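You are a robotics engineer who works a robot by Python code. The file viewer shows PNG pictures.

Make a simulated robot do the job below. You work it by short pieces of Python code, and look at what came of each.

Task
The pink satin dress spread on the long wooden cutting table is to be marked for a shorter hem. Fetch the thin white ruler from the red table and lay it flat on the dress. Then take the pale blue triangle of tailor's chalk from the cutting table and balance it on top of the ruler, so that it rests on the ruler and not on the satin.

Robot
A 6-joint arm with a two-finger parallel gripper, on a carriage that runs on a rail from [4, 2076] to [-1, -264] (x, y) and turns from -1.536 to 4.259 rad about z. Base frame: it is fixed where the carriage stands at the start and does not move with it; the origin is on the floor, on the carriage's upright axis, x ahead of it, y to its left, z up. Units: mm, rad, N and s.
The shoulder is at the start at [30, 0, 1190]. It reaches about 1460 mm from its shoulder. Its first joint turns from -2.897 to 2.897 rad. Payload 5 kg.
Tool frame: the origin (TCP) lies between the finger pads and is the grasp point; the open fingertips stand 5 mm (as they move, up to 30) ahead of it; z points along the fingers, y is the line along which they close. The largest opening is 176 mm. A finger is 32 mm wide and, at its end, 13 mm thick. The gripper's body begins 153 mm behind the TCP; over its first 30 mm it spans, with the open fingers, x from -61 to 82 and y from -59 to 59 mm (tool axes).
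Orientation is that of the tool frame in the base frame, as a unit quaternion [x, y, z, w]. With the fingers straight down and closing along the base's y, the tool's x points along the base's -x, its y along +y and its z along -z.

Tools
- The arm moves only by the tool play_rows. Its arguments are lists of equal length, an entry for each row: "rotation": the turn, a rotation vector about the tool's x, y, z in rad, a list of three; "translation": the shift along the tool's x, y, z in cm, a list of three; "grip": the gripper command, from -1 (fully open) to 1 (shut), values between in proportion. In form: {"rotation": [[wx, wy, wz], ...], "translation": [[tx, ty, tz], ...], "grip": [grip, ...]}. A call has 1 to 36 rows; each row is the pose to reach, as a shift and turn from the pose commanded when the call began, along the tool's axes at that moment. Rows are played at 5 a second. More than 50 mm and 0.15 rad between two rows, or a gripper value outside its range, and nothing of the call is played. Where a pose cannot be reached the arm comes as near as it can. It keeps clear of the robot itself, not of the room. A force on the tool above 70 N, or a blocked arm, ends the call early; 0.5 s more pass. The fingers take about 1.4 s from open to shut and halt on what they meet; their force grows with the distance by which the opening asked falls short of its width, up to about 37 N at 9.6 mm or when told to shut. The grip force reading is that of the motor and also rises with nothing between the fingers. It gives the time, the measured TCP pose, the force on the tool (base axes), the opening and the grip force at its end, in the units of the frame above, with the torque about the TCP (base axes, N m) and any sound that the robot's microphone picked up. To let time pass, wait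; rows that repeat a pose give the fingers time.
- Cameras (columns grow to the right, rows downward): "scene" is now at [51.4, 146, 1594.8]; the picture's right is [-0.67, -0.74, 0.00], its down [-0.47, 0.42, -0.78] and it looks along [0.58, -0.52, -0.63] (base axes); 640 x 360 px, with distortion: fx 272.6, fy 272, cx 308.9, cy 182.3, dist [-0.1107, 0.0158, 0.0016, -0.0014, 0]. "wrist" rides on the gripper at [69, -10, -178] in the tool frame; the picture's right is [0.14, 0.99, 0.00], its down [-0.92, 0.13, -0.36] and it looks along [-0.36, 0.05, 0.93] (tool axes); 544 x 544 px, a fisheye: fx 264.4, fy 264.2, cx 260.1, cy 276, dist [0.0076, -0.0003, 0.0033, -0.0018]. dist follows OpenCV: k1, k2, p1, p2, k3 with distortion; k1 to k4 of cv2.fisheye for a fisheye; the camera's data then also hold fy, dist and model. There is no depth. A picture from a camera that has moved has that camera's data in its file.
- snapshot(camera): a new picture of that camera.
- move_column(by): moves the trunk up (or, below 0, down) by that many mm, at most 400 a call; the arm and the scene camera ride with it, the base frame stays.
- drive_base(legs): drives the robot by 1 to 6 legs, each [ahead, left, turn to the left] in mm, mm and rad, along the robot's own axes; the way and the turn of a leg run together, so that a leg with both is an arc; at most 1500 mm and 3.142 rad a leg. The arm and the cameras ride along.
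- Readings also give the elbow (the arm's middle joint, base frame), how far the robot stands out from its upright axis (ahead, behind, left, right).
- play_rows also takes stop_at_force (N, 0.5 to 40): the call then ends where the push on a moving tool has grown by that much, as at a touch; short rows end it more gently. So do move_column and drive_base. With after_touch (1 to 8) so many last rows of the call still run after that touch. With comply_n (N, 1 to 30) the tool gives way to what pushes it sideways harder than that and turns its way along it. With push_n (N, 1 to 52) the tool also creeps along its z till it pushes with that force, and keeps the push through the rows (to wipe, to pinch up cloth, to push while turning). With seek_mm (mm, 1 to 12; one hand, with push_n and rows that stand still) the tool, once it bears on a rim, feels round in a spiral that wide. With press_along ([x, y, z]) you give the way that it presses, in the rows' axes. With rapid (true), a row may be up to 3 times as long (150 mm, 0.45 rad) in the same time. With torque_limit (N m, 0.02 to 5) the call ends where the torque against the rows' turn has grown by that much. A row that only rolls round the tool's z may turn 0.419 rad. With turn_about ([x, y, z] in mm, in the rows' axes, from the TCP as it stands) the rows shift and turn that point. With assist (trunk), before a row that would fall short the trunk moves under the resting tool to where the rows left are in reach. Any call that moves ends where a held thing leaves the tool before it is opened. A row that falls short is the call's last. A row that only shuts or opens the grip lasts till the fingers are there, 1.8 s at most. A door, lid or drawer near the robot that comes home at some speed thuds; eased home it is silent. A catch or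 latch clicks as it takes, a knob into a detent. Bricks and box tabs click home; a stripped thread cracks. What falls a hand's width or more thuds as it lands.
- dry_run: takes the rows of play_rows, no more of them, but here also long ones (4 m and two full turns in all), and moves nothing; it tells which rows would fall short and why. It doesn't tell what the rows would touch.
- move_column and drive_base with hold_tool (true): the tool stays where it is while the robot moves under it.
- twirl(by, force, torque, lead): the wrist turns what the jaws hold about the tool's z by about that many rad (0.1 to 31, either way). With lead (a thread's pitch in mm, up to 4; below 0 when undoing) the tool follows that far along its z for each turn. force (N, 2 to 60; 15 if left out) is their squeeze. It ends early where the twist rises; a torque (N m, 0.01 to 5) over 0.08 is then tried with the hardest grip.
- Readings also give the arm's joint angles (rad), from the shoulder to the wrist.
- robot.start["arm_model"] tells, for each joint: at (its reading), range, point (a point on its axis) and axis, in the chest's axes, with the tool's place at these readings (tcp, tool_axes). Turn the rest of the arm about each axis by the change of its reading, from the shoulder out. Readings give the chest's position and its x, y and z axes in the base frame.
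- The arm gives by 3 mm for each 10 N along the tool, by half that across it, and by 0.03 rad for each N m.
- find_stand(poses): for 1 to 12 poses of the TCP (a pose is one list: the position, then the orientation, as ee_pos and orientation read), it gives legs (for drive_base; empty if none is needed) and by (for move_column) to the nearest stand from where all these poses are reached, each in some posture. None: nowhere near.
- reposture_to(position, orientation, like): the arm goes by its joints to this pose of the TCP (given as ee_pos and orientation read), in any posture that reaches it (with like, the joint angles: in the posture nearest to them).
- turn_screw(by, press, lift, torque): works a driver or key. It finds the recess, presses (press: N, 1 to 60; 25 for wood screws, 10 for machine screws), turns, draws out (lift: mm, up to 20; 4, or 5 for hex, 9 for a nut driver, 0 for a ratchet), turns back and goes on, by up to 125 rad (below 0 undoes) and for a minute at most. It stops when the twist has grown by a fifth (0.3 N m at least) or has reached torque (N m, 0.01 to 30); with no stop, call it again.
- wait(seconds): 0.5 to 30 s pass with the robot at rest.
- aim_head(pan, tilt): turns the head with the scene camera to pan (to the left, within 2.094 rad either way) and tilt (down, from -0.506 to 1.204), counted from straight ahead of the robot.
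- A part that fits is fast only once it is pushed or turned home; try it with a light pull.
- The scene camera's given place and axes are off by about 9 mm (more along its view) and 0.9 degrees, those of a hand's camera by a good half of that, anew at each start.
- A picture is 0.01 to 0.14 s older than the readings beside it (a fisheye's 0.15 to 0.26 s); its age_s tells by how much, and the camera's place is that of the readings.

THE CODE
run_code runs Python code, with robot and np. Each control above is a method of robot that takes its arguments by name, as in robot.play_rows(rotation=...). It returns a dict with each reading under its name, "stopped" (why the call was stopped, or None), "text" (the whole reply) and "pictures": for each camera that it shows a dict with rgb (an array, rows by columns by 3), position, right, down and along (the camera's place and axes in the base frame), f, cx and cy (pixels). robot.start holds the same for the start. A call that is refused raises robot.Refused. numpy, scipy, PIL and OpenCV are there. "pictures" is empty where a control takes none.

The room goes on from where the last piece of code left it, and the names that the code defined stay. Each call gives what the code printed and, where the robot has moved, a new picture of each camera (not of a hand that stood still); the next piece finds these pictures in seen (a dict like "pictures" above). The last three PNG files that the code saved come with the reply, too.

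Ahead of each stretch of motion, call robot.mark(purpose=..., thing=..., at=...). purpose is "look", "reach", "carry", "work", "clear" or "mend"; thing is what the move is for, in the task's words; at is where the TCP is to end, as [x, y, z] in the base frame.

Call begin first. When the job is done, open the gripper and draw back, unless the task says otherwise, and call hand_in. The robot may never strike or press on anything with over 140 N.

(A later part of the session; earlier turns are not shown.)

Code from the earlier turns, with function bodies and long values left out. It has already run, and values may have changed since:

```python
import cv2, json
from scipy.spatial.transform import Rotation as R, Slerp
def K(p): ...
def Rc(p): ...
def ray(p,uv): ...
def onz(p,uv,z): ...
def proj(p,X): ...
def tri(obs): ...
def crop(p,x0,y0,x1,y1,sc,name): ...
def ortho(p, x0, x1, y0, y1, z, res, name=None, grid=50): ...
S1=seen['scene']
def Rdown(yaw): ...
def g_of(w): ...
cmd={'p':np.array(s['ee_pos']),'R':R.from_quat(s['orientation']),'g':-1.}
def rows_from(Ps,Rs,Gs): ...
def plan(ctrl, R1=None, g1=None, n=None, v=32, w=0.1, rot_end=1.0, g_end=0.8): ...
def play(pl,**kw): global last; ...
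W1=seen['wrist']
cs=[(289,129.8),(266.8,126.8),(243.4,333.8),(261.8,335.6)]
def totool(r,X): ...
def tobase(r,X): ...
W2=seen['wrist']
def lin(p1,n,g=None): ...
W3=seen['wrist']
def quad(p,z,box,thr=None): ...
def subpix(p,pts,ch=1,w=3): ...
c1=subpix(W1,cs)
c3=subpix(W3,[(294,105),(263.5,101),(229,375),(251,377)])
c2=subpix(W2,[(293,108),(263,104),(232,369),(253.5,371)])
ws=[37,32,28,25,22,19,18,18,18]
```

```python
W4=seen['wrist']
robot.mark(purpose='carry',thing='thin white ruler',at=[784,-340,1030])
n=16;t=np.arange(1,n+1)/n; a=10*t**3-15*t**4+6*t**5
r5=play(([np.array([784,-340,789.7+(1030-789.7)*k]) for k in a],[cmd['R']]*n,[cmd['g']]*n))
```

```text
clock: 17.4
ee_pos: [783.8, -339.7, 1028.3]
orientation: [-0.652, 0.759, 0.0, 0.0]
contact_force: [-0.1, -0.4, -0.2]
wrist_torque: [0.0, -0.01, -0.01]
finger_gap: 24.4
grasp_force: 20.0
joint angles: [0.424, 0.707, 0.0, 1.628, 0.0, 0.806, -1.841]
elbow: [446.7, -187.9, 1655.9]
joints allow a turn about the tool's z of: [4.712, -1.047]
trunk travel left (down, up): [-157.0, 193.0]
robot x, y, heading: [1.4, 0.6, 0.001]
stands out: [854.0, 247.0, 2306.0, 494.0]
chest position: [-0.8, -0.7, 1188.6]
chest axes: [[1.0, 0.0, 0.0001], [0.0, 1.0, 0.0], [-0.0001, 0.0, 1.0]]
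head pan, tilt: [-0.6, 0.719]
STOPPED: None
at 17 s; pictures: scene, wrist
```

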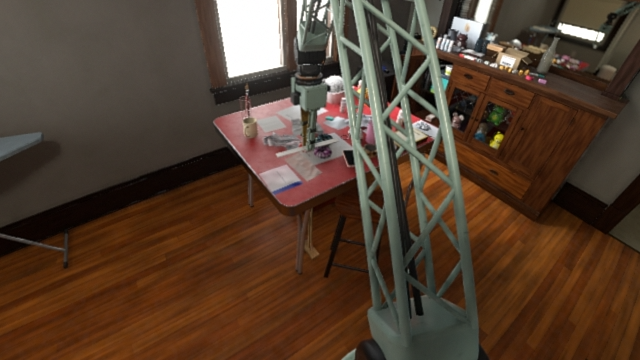

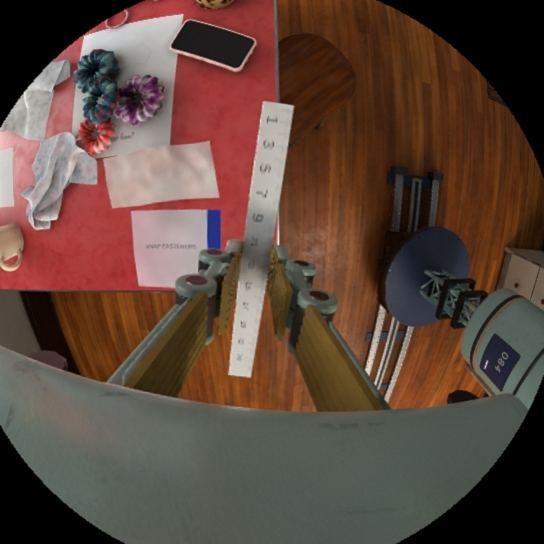

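```python
robot.mark(purpose='carry',thing='thin white ruler',at=[345,2185,1030])
robot.aim_head(pan=-0.15,tilt=0.72)
r6=robot.drive_base(legs=[[0,0,1.568],[1400,0,0]])
print(r6['text'],r6['stopped'])
```

```text
clock: 29.9
ee_pos: [381.2, 2183.8, 1028.6]
orientation: [0.995, -0.101, 0.0, 0.0]
contact_force: [-0.2, -0.4, 0.2]
wrist_torque: [0.01, 0.03, -0.03]
finger_gap: 24.4
grasp_force: 20.6
joint angles: [0.424, 0.709, 0.0, 1.625, 0.0, 0.808, -1.841]
elbow: [214.9, 1855.3, 1652.9]
trunk travel left (down, up): [-157.0, 193.0]
robot x, y, heading: [3.0, 1418.0, 1.515]
stands out: [894.0, 1916.0, 347.0, 430.0]
chest position: [2.3, 1417.3, 1189.2]
chest axes: [[0.0501, 0.9987, 0.0001], [-0.9987, 0.0501, 0.0], [0.0, -0.0001, 1.0]]
head pan, tilt: [-0.15, 0.719] None
at 30 s; pictures: scene, wrist
```

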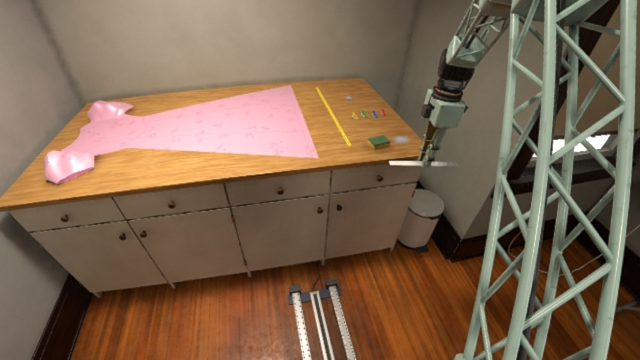

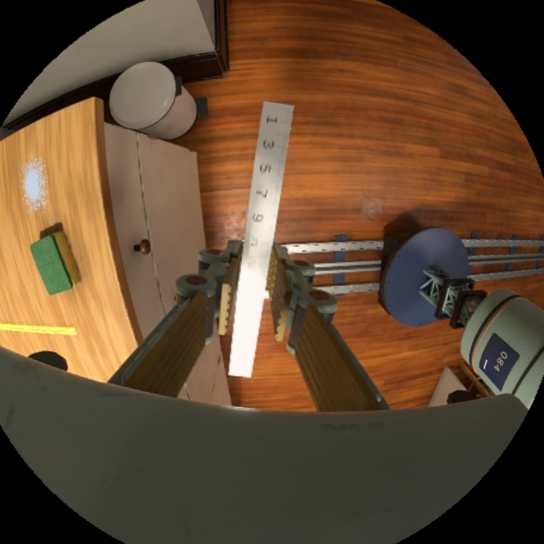

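```python
S3=seen['scene'];W6=seen['wrist']
print(S3['position'])
crop(S3,270,70,430,175,8,'a.png')
print('hem near',tri([(S3,(318,157.5)),(S1,(270.5,108.2))]))
print('hem far',tri([(S3,(291,85.5)),(S1,(266.5,81))]))
print('tape near',tri([(S3,(349.5,145.5)),(S1,(290.2,105)),(W6,(76,331.5))]))
print('tape far',tri([(S3,(317,87.5)),(S1,(282.5,82))]))
print('chalk',tri([(S3,(348.5,98)),(S1,(300.5,86.5))]))
print('corner',tri([(W6,(97,97)),(S1,(339,107.8))]))
_=ortho(S3,-700,700,2300,3400,860,1.3,'b.png',grid=100)
```

```text
[-189.5 1500.  1590.7]
hem near (array([  51.597, 2473.508,  864.261]), [array([ 0.4, -0.2]), array([-0.2,  0.2])])
hem far (array([  51.749, 3289.921,  888.883]), [array([ 0.3, -0.2]), array([-0.2,  0.2])])
tape near (array([ 223.775, 2548.884,  856.615]), [array([-0.2,  0.1]), array([0.2, 0.1]), array([-0.1,  0.5])])
tape far (array([ 217.092, 3226.577,  885.637]), [array([ 0.2, -0.1]), array([-0.1,  0.1])])
chalk (array([ 381.228, 3047.43 ,  875.601]), [array([ 0.2, -0.3]), array([-0.1,  0.2])])
corner (array([ 608.653, 2406.167,  859.249]), [array([-0. ,  0.2]), array([0., 0.])])
at 30 s; pictures: a.png, b.png
```

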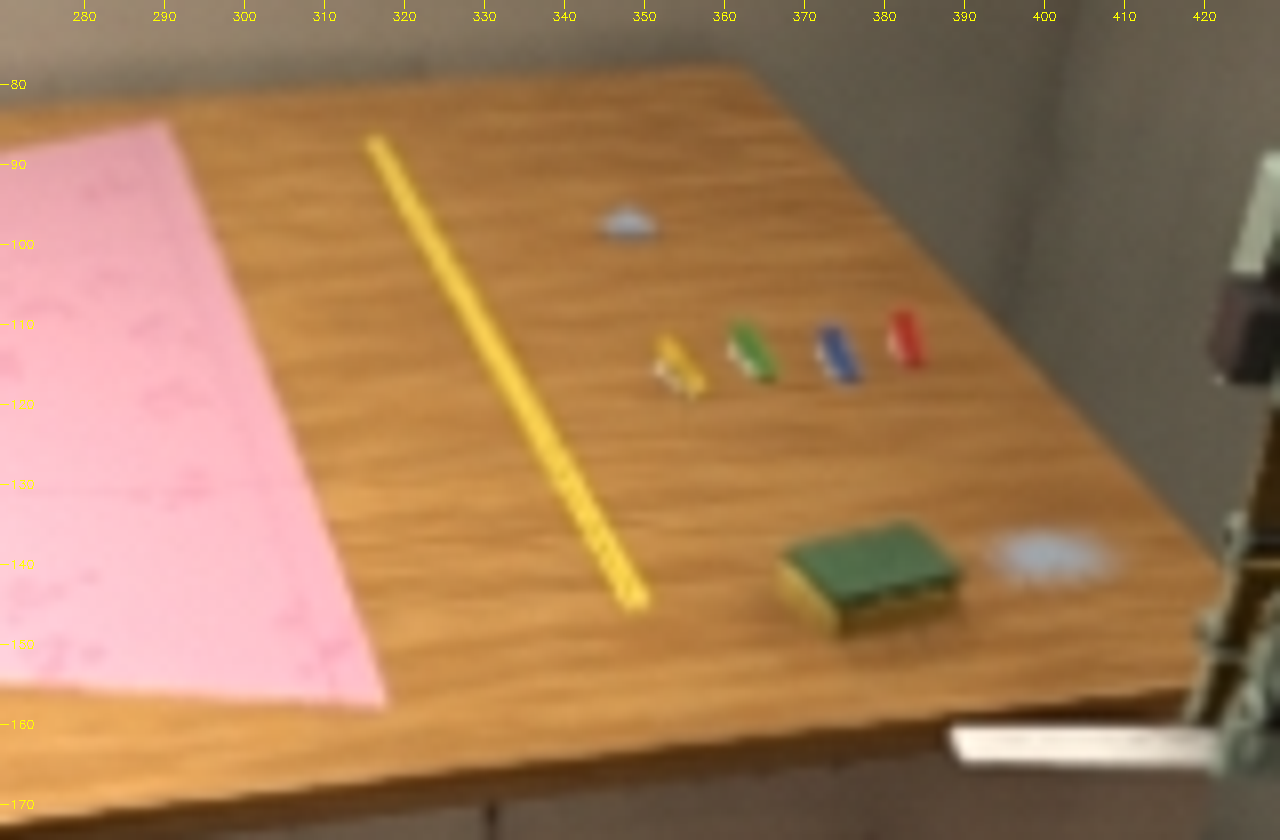

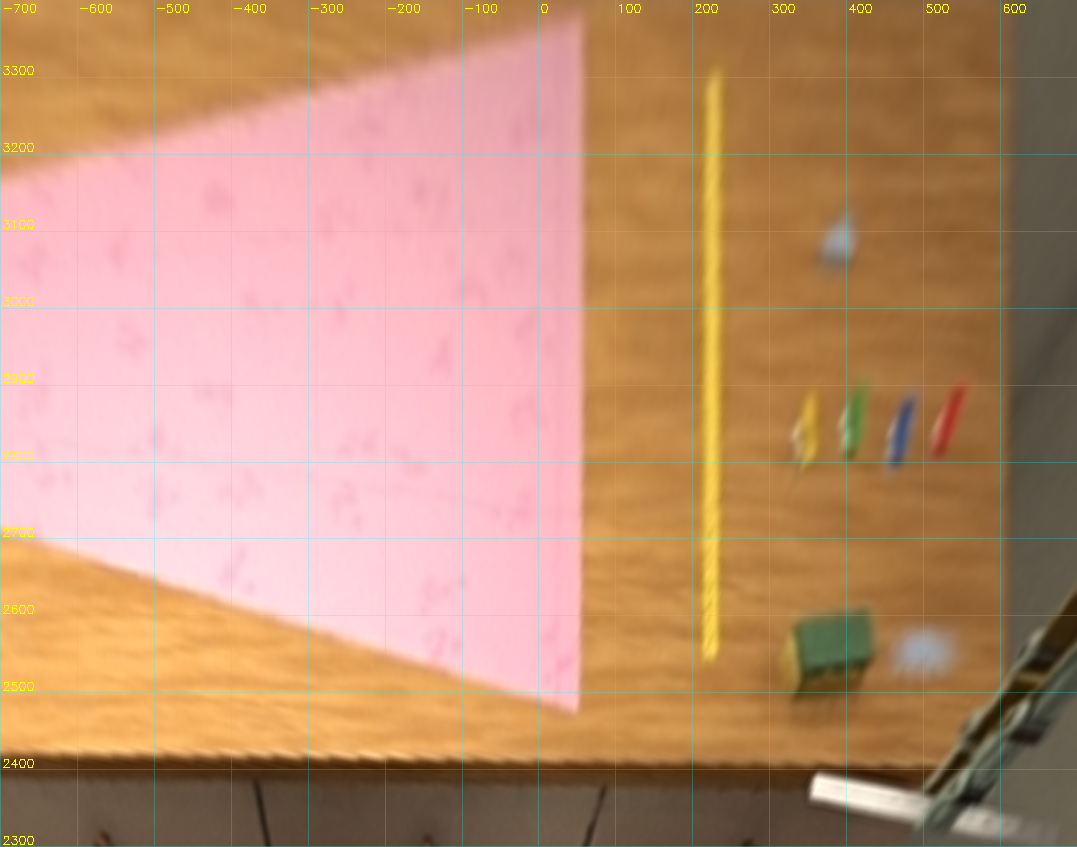

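```python
q=Rdown(np.radians(270)).as_quat().tolist()
print(robot.find_stand(poses=[[390,3080,888]+q,[390,3080,980]+q,[-80,2850,888]+q])['text'])
robot.mark(purpose='carry',thing='thin white ruler',at=[382,2820,1030])
d=1.5687-1.518
r7=robot.drive_base(legs=[[635*np.cos(d),635*np.sin(d),0]])
print(r7['text'],r7['stopped'])
```

```text
legs: [[653.5, 31.4, 0.0]]
by: 0.0
clock: 33.6
ee_pos: [369.6, 2816.9, 1027.5]
orientation: [0.996, -0.091, 0.001, 0.001]
contact_force: [-0.3, -0.4, 0.1]
wrist_torque: [0.04, 0.02, 0.01]
finger_gap: 24.4
grasp_force: 20.7
joint angles: [0.424, 0.709, 0.0, 1.627, 0.0, 0.806, -1.843]
elbow: [203.7, 2483.9, 1651.9]
trunk travel left (down, up): [-157.0, 193.0]
robot x, y, heading: [1.3, 2041.6, 1.541]
stands out: [854.0, 2541.0, 347.0, 430.0]
chest position: [4.0, 2043.4, 1188.8]
chest axes: [[0.0314, 0.9995, 0.0001], [-0.9995, 0.0314, 0.0], [0.0, -0.0001, 1.0]]
head pan, tilt: [-0.15, 0.719] None
at 34 s; pictures: scene, wrist
```

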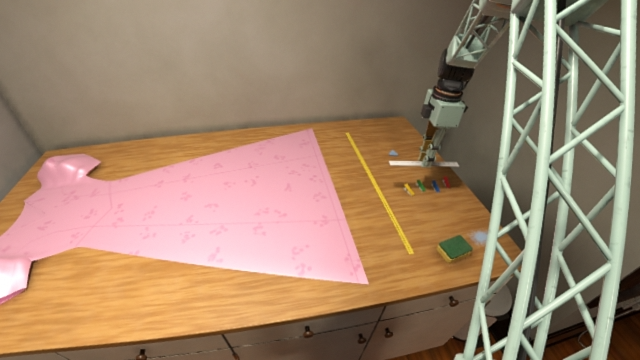

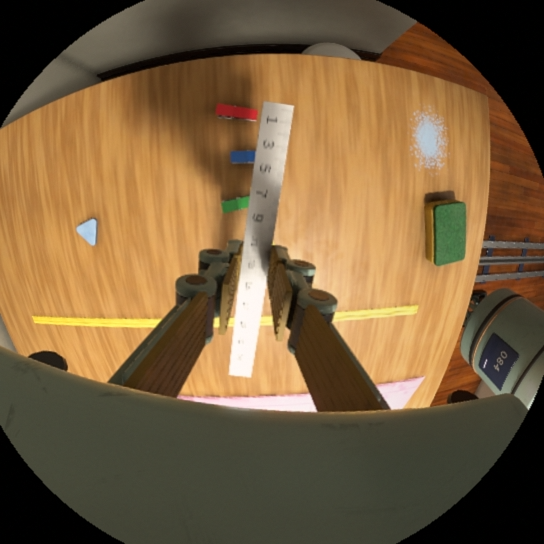

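```python
S4=seen['scene'];W7=seen['wrist']
print('tape near',tri([(W7,(417.5,310.5)),(W6,(76,331.5))]),tri([(W7,(417.5,310.5)),(S4,(412,253))]))
print('corner',tri([(W7,(489,96)),(W6,(97,97))]))
print('chalk',tri([(W7,(89,231)),(S4,(393,152.8))]))
_=ortho(W7,320,450,3020,3150,865,0.15,'a.png',grid=10)
_=ortho(S4,-600,620,2380,3400,860,1.1,'b.png',grid=100)
crop(W7,60,205,120,260,14,'c.png')
```

```text
tape near (array([ 224.094, 2550.189,  854.256]), [array([0. , 0.4]), array([-0. , -0.3])]) (array([ 225.666, 2549.72 ,  854.375]), [array([ 0.5, -0.4]), array([-0.4, -0.1])])
corner (array([ 613.234, 2411.64 ,  851.065]), [array([-0. ,  0.3]), array([-0.1, -0.3])])
chalk (array([ 389.533, 3079.327,  859.542]), [array([-0.4,  0.3]), array([0.1, 0.1])])
at 34 s; pictures: a.png, b.png, c.png
```

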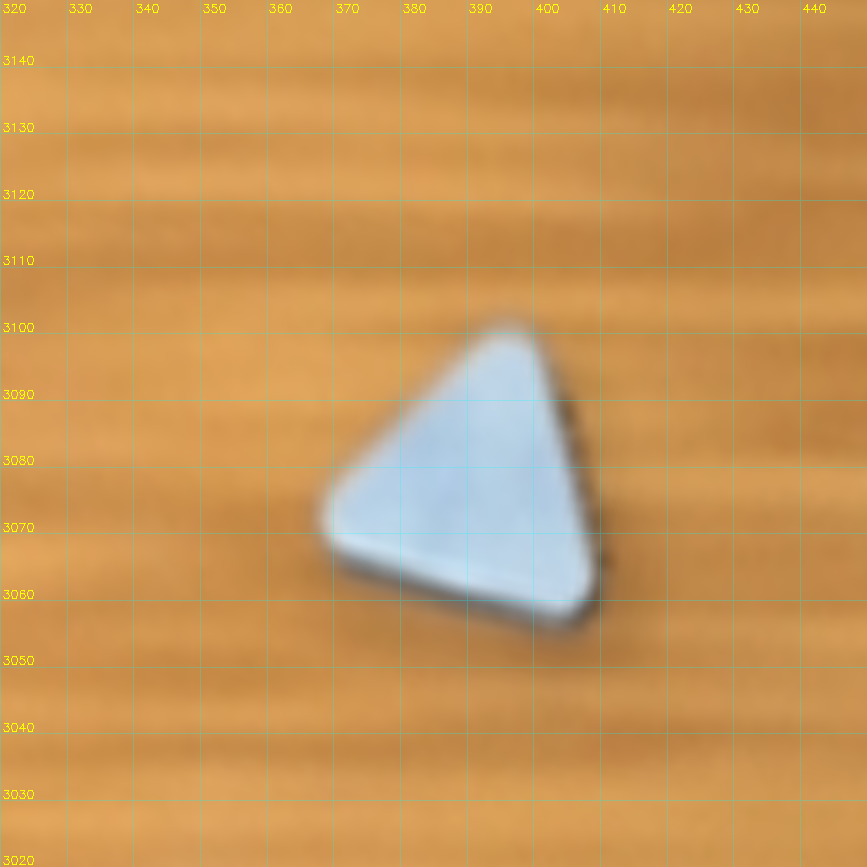

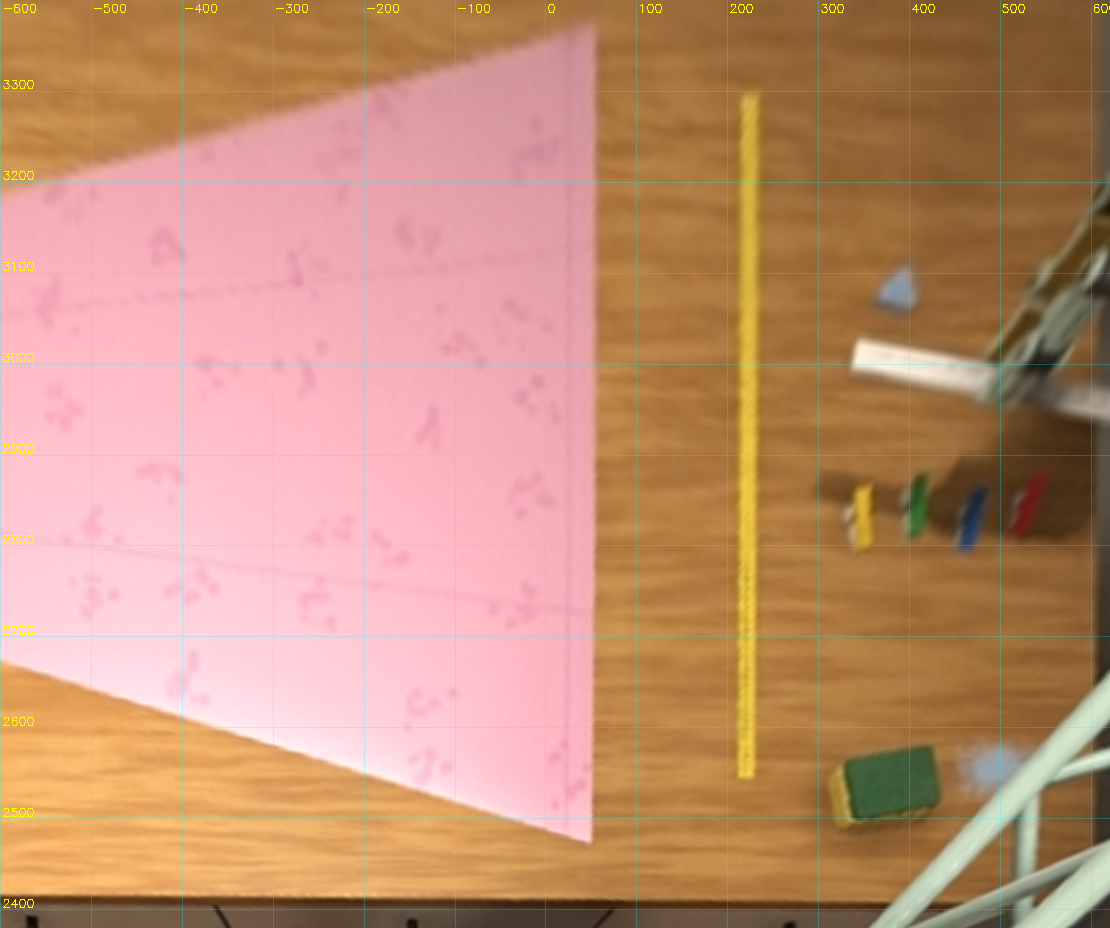

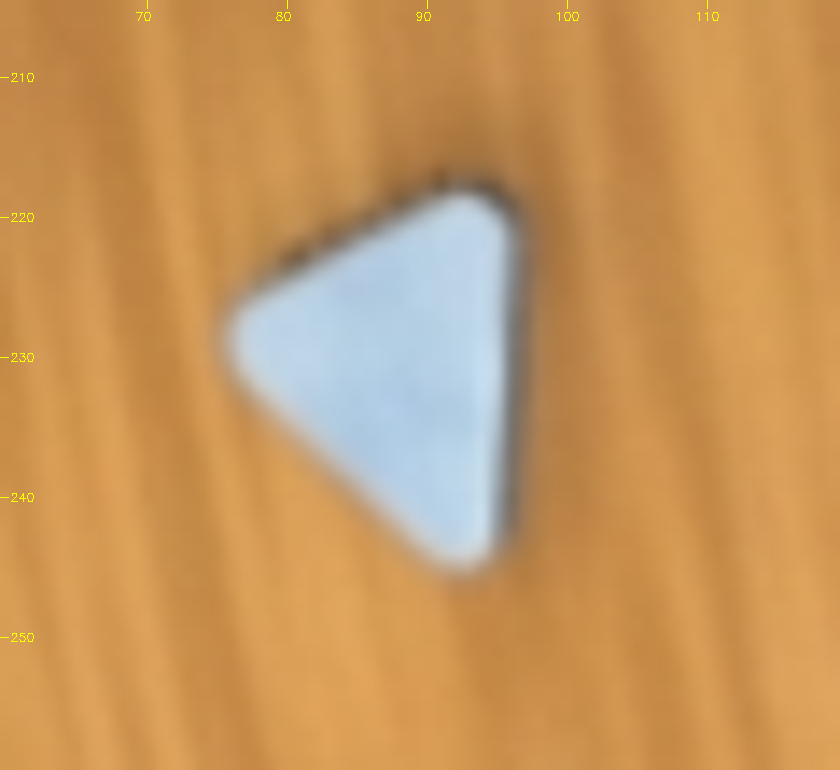

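```python
def yaw_of(r):
    x=R.from_quat(r['orientation']).apply([1,0,0]);return np.arctan2(x[1],x[0])
cmd['p']=np.array(r7['ee_pos']);cmd['R']=Rdown(yaw_of(r7))
pl=plan([[60,2880,1030],[-70,2900,1000],[-70,2900,915]],Rdown(np.radians(270)),n=20)
print(robot.dry_run(**rows_from(*pl))['text'])
print(robot.dry_run(**rows_from([np.array([392,3085,950.]),np.array([392,3085,880.])],[Rdown(np.radians(285))]*2,[cmd['g']]*2))['text'])
robot.mark(purpose='carry',thing='thin white ruler',at=[-70,2900,888])
r8=play(pl)
```

```text
every row is in reach
every row is in reach
clock: 38.1
ee_pos: [-71.3, 2901.2, 915.3]
orientation: [-0.706, 0.708, 0.002, 0.002]
contact_force: [0.2, 0.8, -0.4]
wrist_torque: [0.03, 0.02, 0.01]
finger_gap: 24.4
grasp_force: 20.8
joint angles: [-0.122, 0.829, 0.0, 1.663, -0.002, 0.646, 0.094]
elbow: [-40.1, 2580.9, 1594.7]
joints allow a turn about the tool's z of: [2.793, -2.967]
trunk travel left (down, up): [-157.0, 193.0]
robot x, y, heading: [1.3, 2042.0, 1.541]
stands out: [915.0, 2541.0, 347.0, 247.0]
chest position: [4.0, 2043.7, 1188.9]
chest axes: [[0.0312, 0.9995, 0.0002], [-0.9995, 0.0312, 0.0], [0.0, -0.0002, 1.0]]
head pan, tilt: [-0.15, 0.719]
STOPPED: None
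at 38 s; pictures: scene, wrist
```

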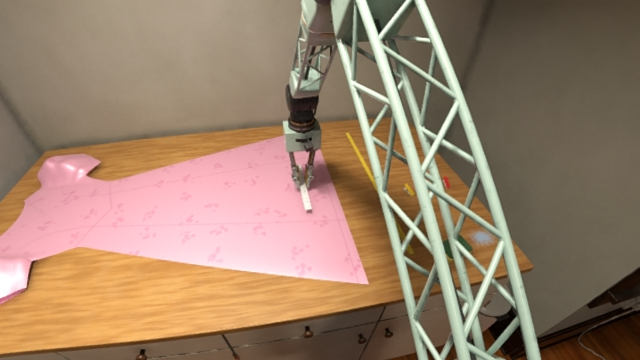

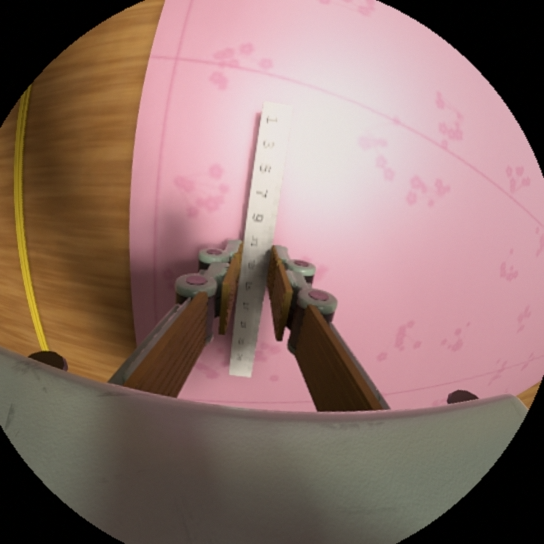

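```python
W8=seen['wrist']
zs=[911,906.5,902,898.5,896,894]+list(np.arange(892.7,872,-1.3))
r9=play(([np.array([-70,2900,z]) for z in zs],[cmd['R']]*len(zs),[cmd['g']]*len(zs)),stop_at_force=3)
```

```text
clock: 40.7
ee_pos: [-71.1, 2902.3, 892.2]
orientation: [-0.707, 0.707, 0.001, 0.001]
contact_force: [0.1, 0.3, 1.2]
wrist_torque: [-0.02, -0.02, 0.01]
finger_gap: 24.4
grasp_force: 20.1
joint angles: [-0.122, 0.855, 0.0, 1.665, -0.002, 0.62, 0.093]
elbow: [-42.0, 2591.9, 1582.1]
joints allow a turn about the tool's z of: [2.793, -2.967]
trunk travel left (down, up): [-157.0, 193.0]
robot x, y, heading: [1.3, 2042.0, 1.541]
stands out: [916.0, 2541.0, 347.0, 247.0]
chest position: [4.0, 2043.9, 1188.8]
chest axes: [[0.0313, 0.9995, 0.0001], [-0.9995, 0.0313, 0.0], [0.0, -0.0001, 1.0]]
head pan, tilt: [-0.15, 0.719]
stopped in row 11: the force on the tool changed by as much as was asked; the commanded pose now lies on the row's line, as far along as the tool got
STOPPED: stopped in row 11: the force on the tool changed by as much as was asked; the commanded pose now lies on the row's line, as far along as the tool got
at 41 s; pictures: scene, wrist
```

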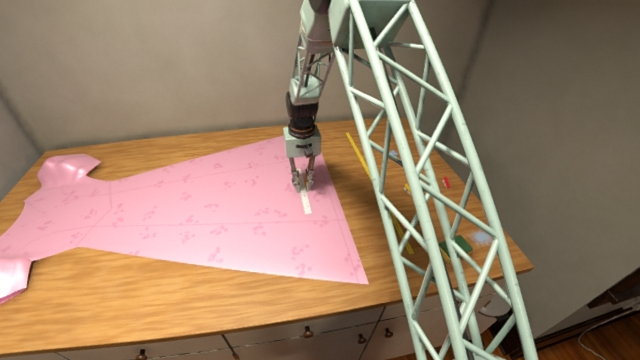

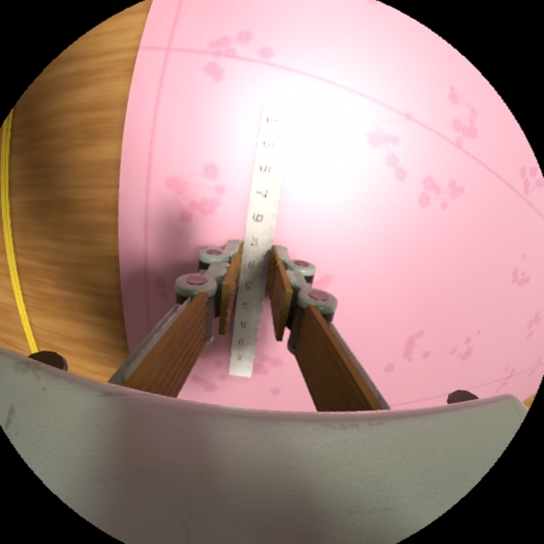

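```python
W9=seen['wrist']
cmd['p']=np.array([-71,2902,892.2])
robot.mark(purpose='clear',thing='thin white ruler',at=[-71,2902,893])
ws=[24,29,34,38,40,40]; dz=[0.2,0.5,0.7,0.8,0.9,1.0]
ra=play(([np.array([-71,2902,892.2+k]) for k in dz],[cmd['R']]*len(ws),[g_of(w) for w in ws]))
if ra['finger_gap']>33:
    Wa=ra['pictures'].get('wrist')
    robot.mark(purpose='reach',thing="pale blue triangle of tailor's chalk",at=[388,3080,891])
    Ps,Rs,Gs=plan([[-71,2902,1030],[150,2990,1000],[388,3080,1000],[388,3080,935]],Rdown(np.radians(285)),g_of(62),n=21)
    # keep the hand unturned till the fingers are clear
    rv=(cmd['R'].inv()*Rs[-1]).as_rotvec(); t=np.clip((np.arange(1,22)-3)/16,0,1)
    Rs=[cmd['R']*R.from_rotvec(rv*(3*k*k-2*k**3)) for k in t]
    rb=play((Ps,Rs,Gs))
```

```text
clock: 42.9
ee_pos: [-70.8, 2899.5, 892.8]
orientation: [-0.707, 0.707, 0.0, 0.001]
contact_force: [0.5, -0.7, 0.8]
wrist_torque: [-0.03, 0.06, 0.03]
finger_gap: 40.4
grasp_force: 0.0
joint angles: [-0.122, 0.853, 0.0, 1.667, -0.002, 0.618, 0.093]
elbow: [-44.0, 2592.2, 1581.3]
joints allow a turn about the tool's z of: [2.793, -2.967]
trunk travel left (down, up): [-157.0, 193.0]
robot x, y, heading: [1.3, 2042.0, 1.541]
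stands out: [915.0, 2541.0, 347.0, 247.0]
chest position: [4.0, 2043.9, 1188.8]
chest axes: [[0.0313, 0.9995, 0.0], [-0.9995, 0.0313, 0.0], [0.0, 0.0, 1.0]]
head pan, tilt: [-0.15, 0.719]
STOPPED: None
clock: 47.5
ee_pos: [389.5, 3079.0, 933.0]
orientation: [0.792, -0.611, 0.001, 0.002]
contact_force: [0.2, -0.1, -0.4]
wrist_torque: [-0.04, 0.02, -0.01]
finger_gap: 62.3
grasp_force: 0.0
joint angles: [0.333, 1.19, 0.0, 0.738, 0.0, 1.215, -0.623]
elbow: [229.9, 2653.2, 1390.1]
joints allow a turn about the tool's z of: [3.491, -2.269]
trunk travel left (down, up): [-157.0, 193.0]
robot x, y, heading: [1.3, 2042.0, 1.541]
stands out: [1110.0, 2541.0, 347.0, 421.0]
chest position: [4.4, 2044.2, 1190.0]
chest axes: [[0.0313, 0.9995, 0.0], [-0.9995, 0.0313, 0.0], [0.0, 0.0, 1.0]]
head pan, tilt: [-0.15, 0.719]
STOPPED: None
at 48 s; pictures: scene, wrist
```

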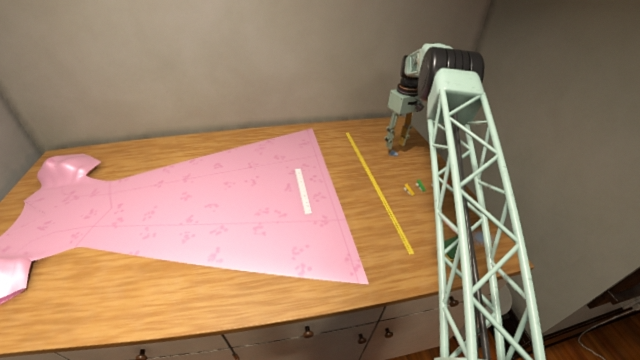

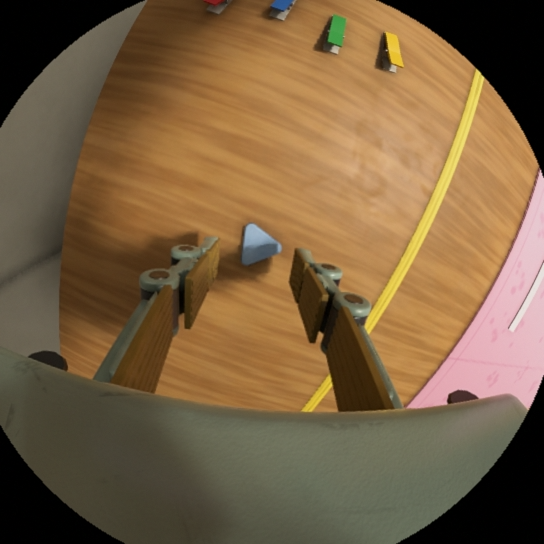

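```python
Wb=seen['wrist'];Sb=seen['scene']
_=ortho(Wb,330,450,3020,3140,866,0.13,'a.png',grid=10)
crop(Wb,225,205,300,280,12,'b.png')
crop(Wb,480,240,544,350,9,'c.png')
def chalk(p,z,box):
    x0,x1,y0,y1=box;res=0.15
    a=ortho(p,x0,x1,y0,y1,z,res,grid=0).astype(int)
    m=((a[...,2]-a[...,0])>8).astype(np.uint8)
    m=cv2.morphologyEx(m,cv2.MORPH_OPEN,np.ones((9,9)))
    c=max(cv2.findContours(m,0,1)[0],key=cv2.contourArea);M=cv2.moments(c)
    C=np.array([x0+M['m10']/M['m00']*res,y1-M['m01']/M['m00']*res])
    P=np.c_[x0+c[:,0,0]*res,y1-c[:,0,1]*res]-C
    zc=P[:,0]+1j*P[:,1]; an=np.angle((zc**3).sum())/3
    for k in range(3):
        b=an+k*2*np.pi/3;u=P@[np.cos(b),np.sin(b)];print(round(np.degrees(b),1),u.min().round(1),u.max().round(1))
    print(C);return C,an
chalk(Wb,866,(350,430,3040,3120))
print(Wb['position'],rb['pictures']['wrist']['position'] if rb['pictures'] else None)
```

```text
-45.1 -14.4 21.9
74.9 -14.0 22.4
194.9 -14.0 22.2
[ 394.281 3073.89 ]
[ 416.1 3014.5 1112.3] None
at 48 s; pictures: a.png, b.png, c.png
```

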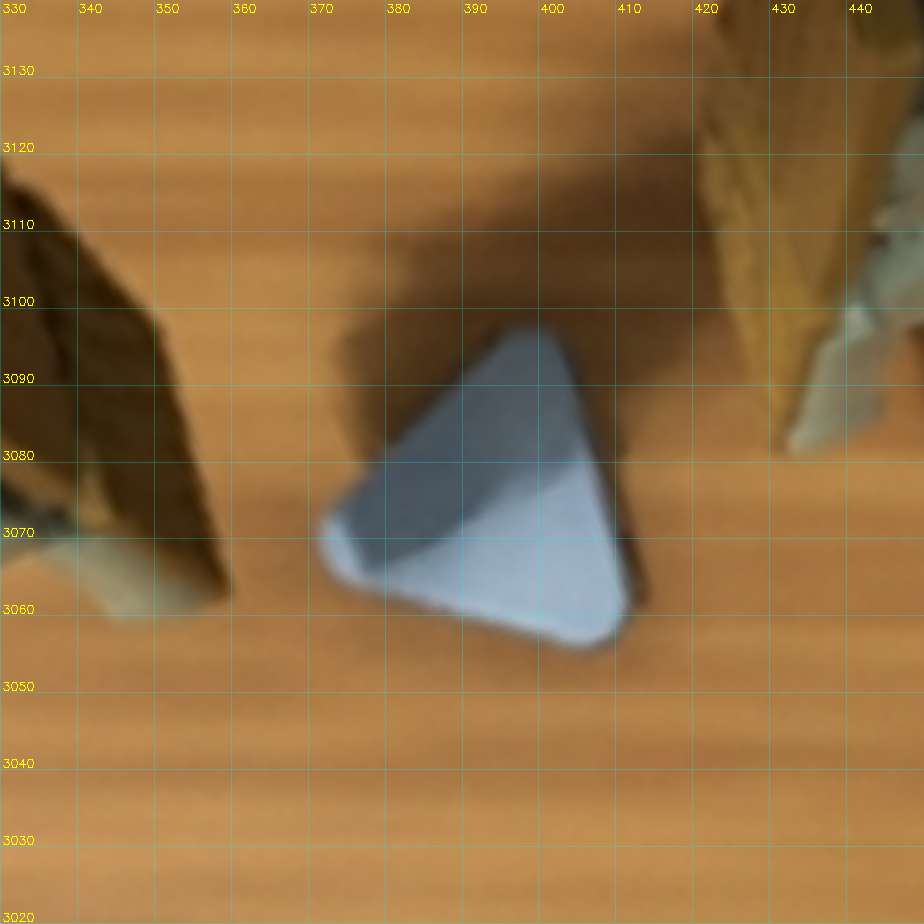

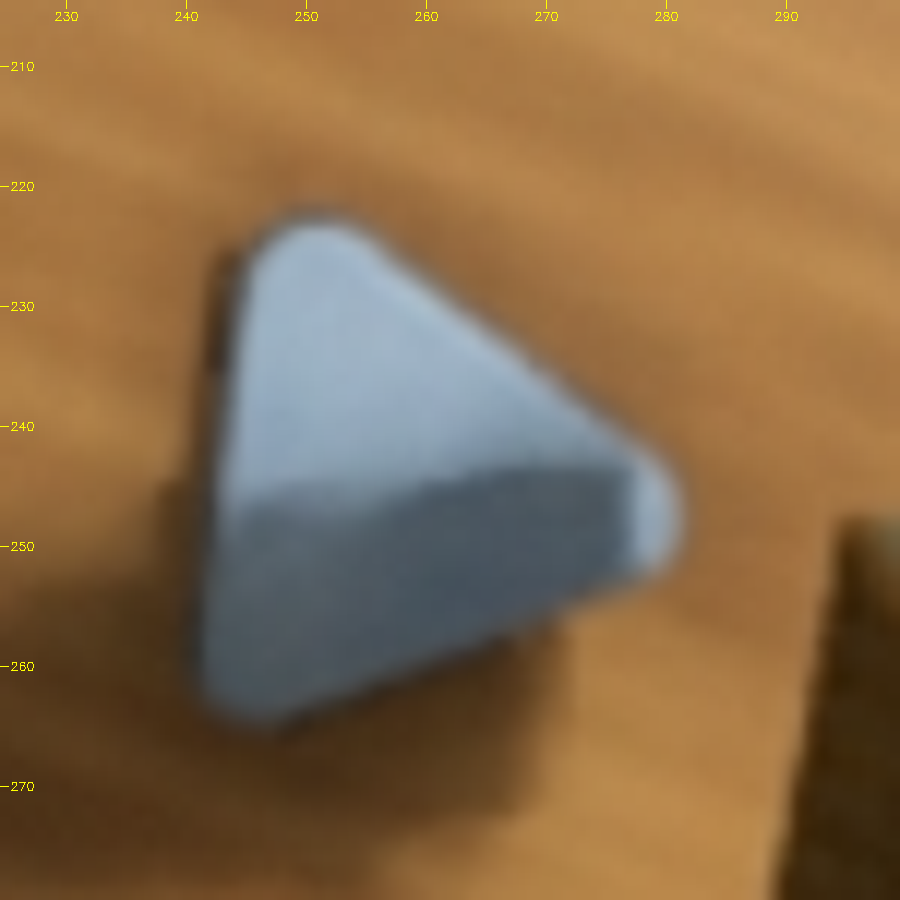

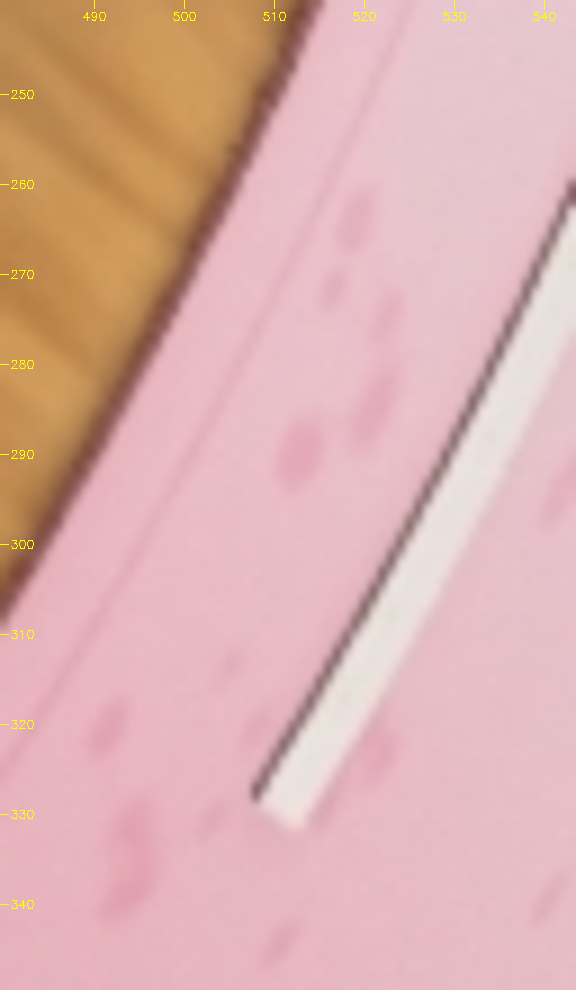

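```python
robot.mark(purpose='reach',thing="pale blue triangle of tailor's chalk",at=[386.5,3074,888])
cx_,cy_=386.3,3074.5
rc=play(plan([[cx_,cy_,920],[cx_,cy_,898]],g1=g_of(52),n=5))
zs=[895.5,893.5,892]+list(np.arange(890.8,876,-1.2))
rd=play(([np.array([cx_,cy_,z]) for z in zs],[cmd['R']]*len(zs),[cmd['g']]*len(zs)),stop_at_force=3)
```

```text
clock: 48.8
ee_pos: [387.0, 3072.8, 897.2]
orientation: [0.792, -0.61, 0.001, 0.002]
contact_force: [-0.3, 0.0, -0.9]
wrist_torque: [-0.03, 0.03, 0.0]
finger_gap: 51.4
grasp_force: 0.1
joint angles: [0.333, 1.203, 0.0, 0.791, -0.002, 1.15, -0.621]
elbow: [225.5, 2656.6, 1381.0]
joints allow a turn about the tool's z of: [3.491, -2.269]
trunk travel left (down, up): [-157.0, 193.0]
robot x, y, heading: [1.3, 2042.0, 1.541]
stands out: [1104.0, 2541.0, 347.0, 419.0]
chest position: [4.4, 2044.1, 1190.0]
chest axes: [[0.0313, 0.9995, 0.0], [-0.9995, 0.0313, 0.0], [0.0, 0.0, 1.0]]
head pan, tilt: [-0.15, 0.719]
STOPPED: None
clock: 50.6
ee_pos: [386.5, 3072.0, 888.9]
orientation: [0.792, -0.61, 0.001, 0.002]
contact_force: [0.2, -0.1, -0.1]
wrist_torque: [-0.01, 0.01, 0.0]
finger_gap: 51.4
grasp_force: 0.0
joint angles: [0.333, 1.208, 0.0, 0.792, -0.002, 1.141, -0.621]
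elbow: [224.4, 2656.3, 1378.5]
joints allow a turn about the tool's z of: [3.491, -2.269]
trunk travel left (down, up): [-157.0, 193.0]
robot x, y, heading: [1.3, 2042.0, 1.541]
stands out: [1103.0, 2541.0, 347.0, 419.0]
chest position: [4.4, 2044.1, 1190.0]
chest axes: [[0.0313, 0.9995, 0.0], [-0.9995, 0.0313, 0.0], [0.0, 0.0, 1.0]]
head pan, tilt: [-0.15, 0.719]
stopped in row 6: the force on the tool changed by as much as was asked; the commanded pose now lies on the row's line, as far along as the tool got
STOPPED: stopped in row 6: the force on the tool changed by as much as was asked; the commanded pose now lies on the row's line, as far along as the tool got
at 51 s; pictures: scene, wrist
```

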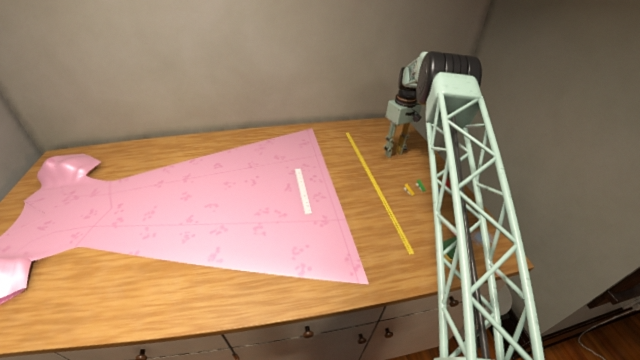

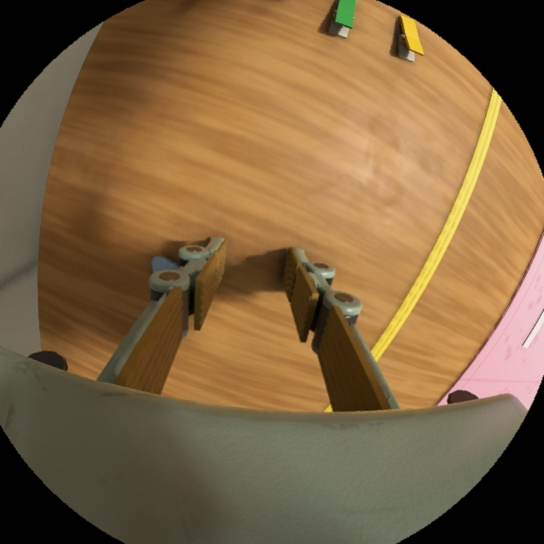

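```python
Wd=seen['wrist'];Sd=seen['scene']
print(rc['pictures'].keys(), rd['pictures'].keys())
crop(Wd,130,220,330,340,6,'a.png')
crop(Sd,365,115,435,175,14,'b.png')
_=ortho(Wd,330,520,3010,3170,863,0.2,'c.png',grid=10)
```

```text
dict_keys([]) dict_keys([])
at 51 s; pictures: a.png, b.png, c.png
```

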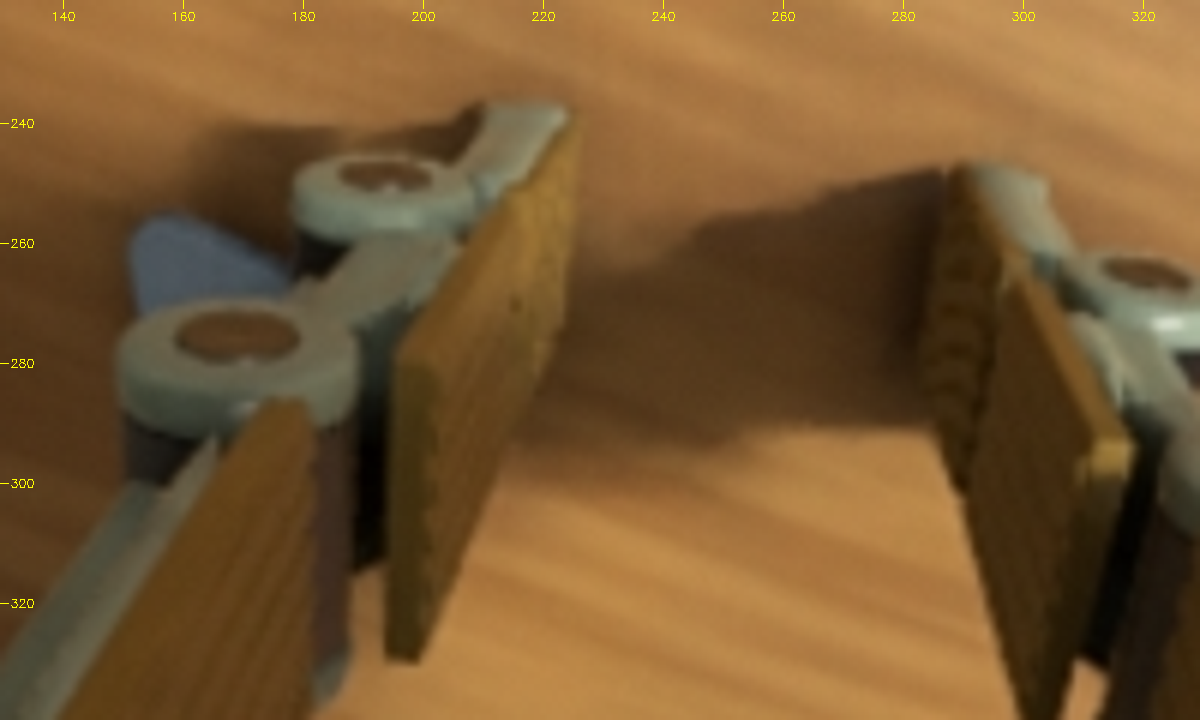

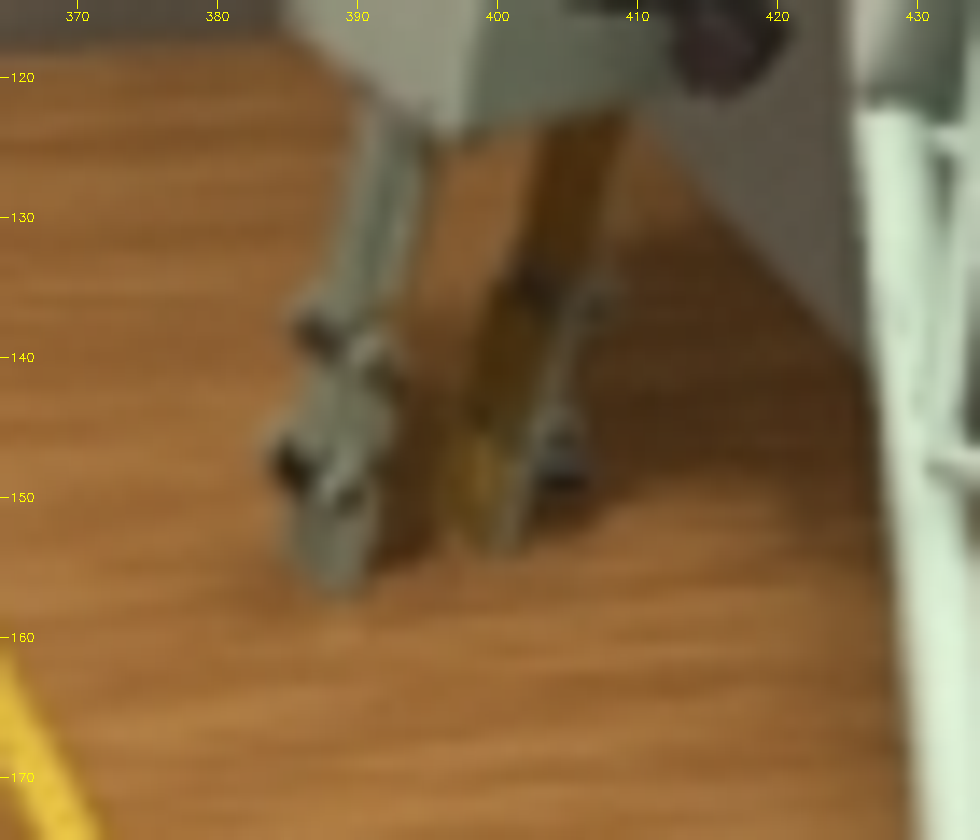

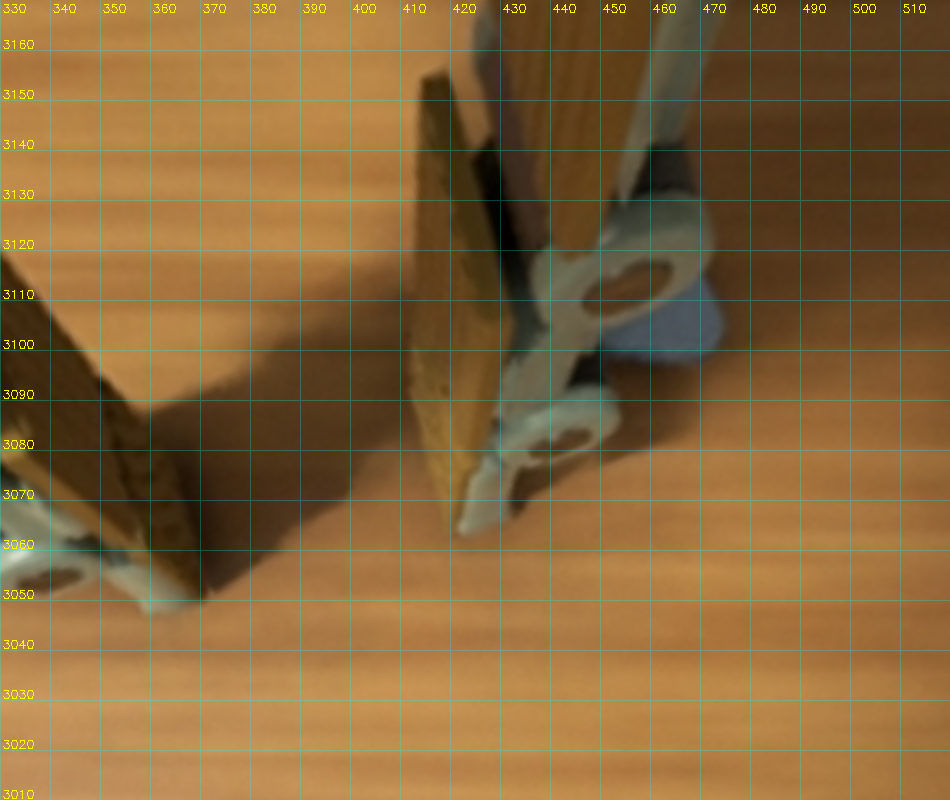

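```python
cmd['p']=np.array([cx_,cy_,888.9])
Rg=Rdown(np.radians(295))
print(robot.dry_run(**rows_from([np.array([448,3113,935.]),np.array([448,3113,886.])],[Rg]*2,[cmd['g']]*2))['text'])
q=Rg.as_quat().tolist()
print(robot.find_stand(poses=[[448,3111,886]+q,[448,3111,935]+q])['text'])
sn=robot.snapshot(camera='wrist'); crop(sn['pictures']['wrist'],130,220,330,340,5,'a.png')
```

```text
would fall short: row 1, 2 (row 1: the arm is stretched; short by 10.0 mm and 0.017 rad; no clear posture reaches the last pose from here; it does with the tool turned by [0.244, -0.087, 0.0] rad about the base axes; with assist the robot looks for a place from which the rows are in reach)
legs: None
by: None
at 51 s; pictures: scene, wrist, a.png
```

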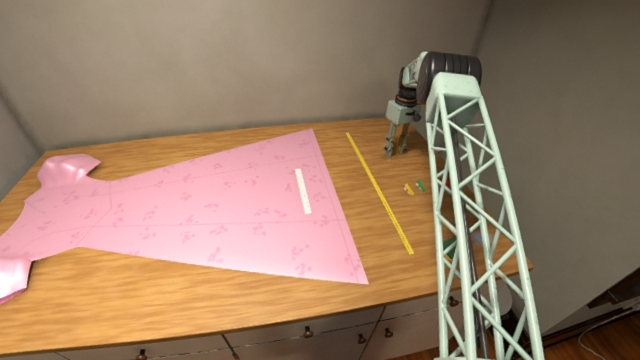

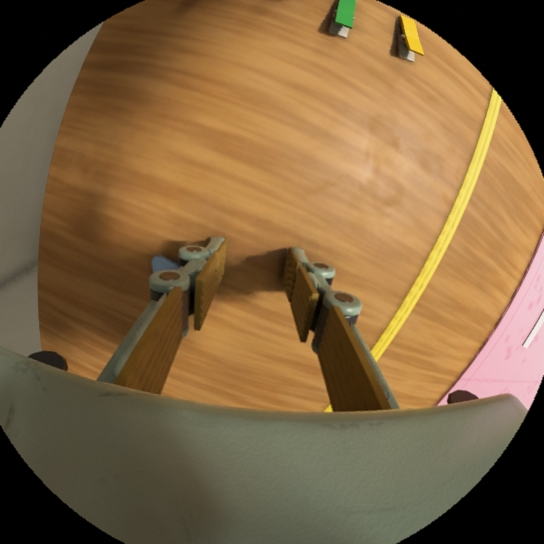

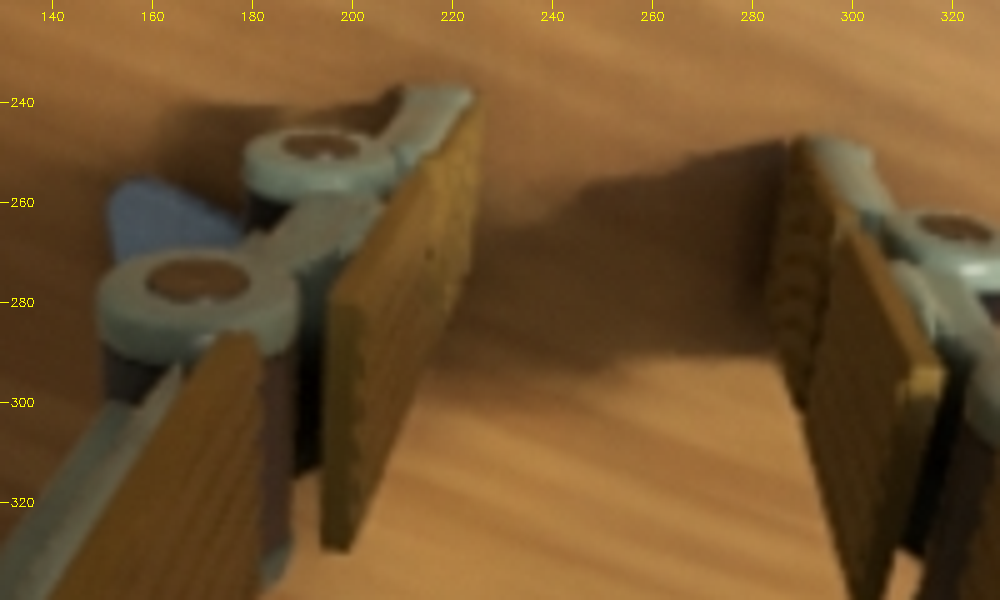

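```python
for dy in (10,15,20,25,30):
    print(dy,robot.dry_run(**rows_from([np.array([448,3113-dy,920.]),np.array([448,3113-dy,886.])],[Rg]*2,[cmd['g']]*2))['text'])
```

```text
10 every row is in reach
15 every row is in reach
20 every row is in reach
25 every row is in reach
30 every row is in reach
at 51 s; pictures: scene, wrist
```

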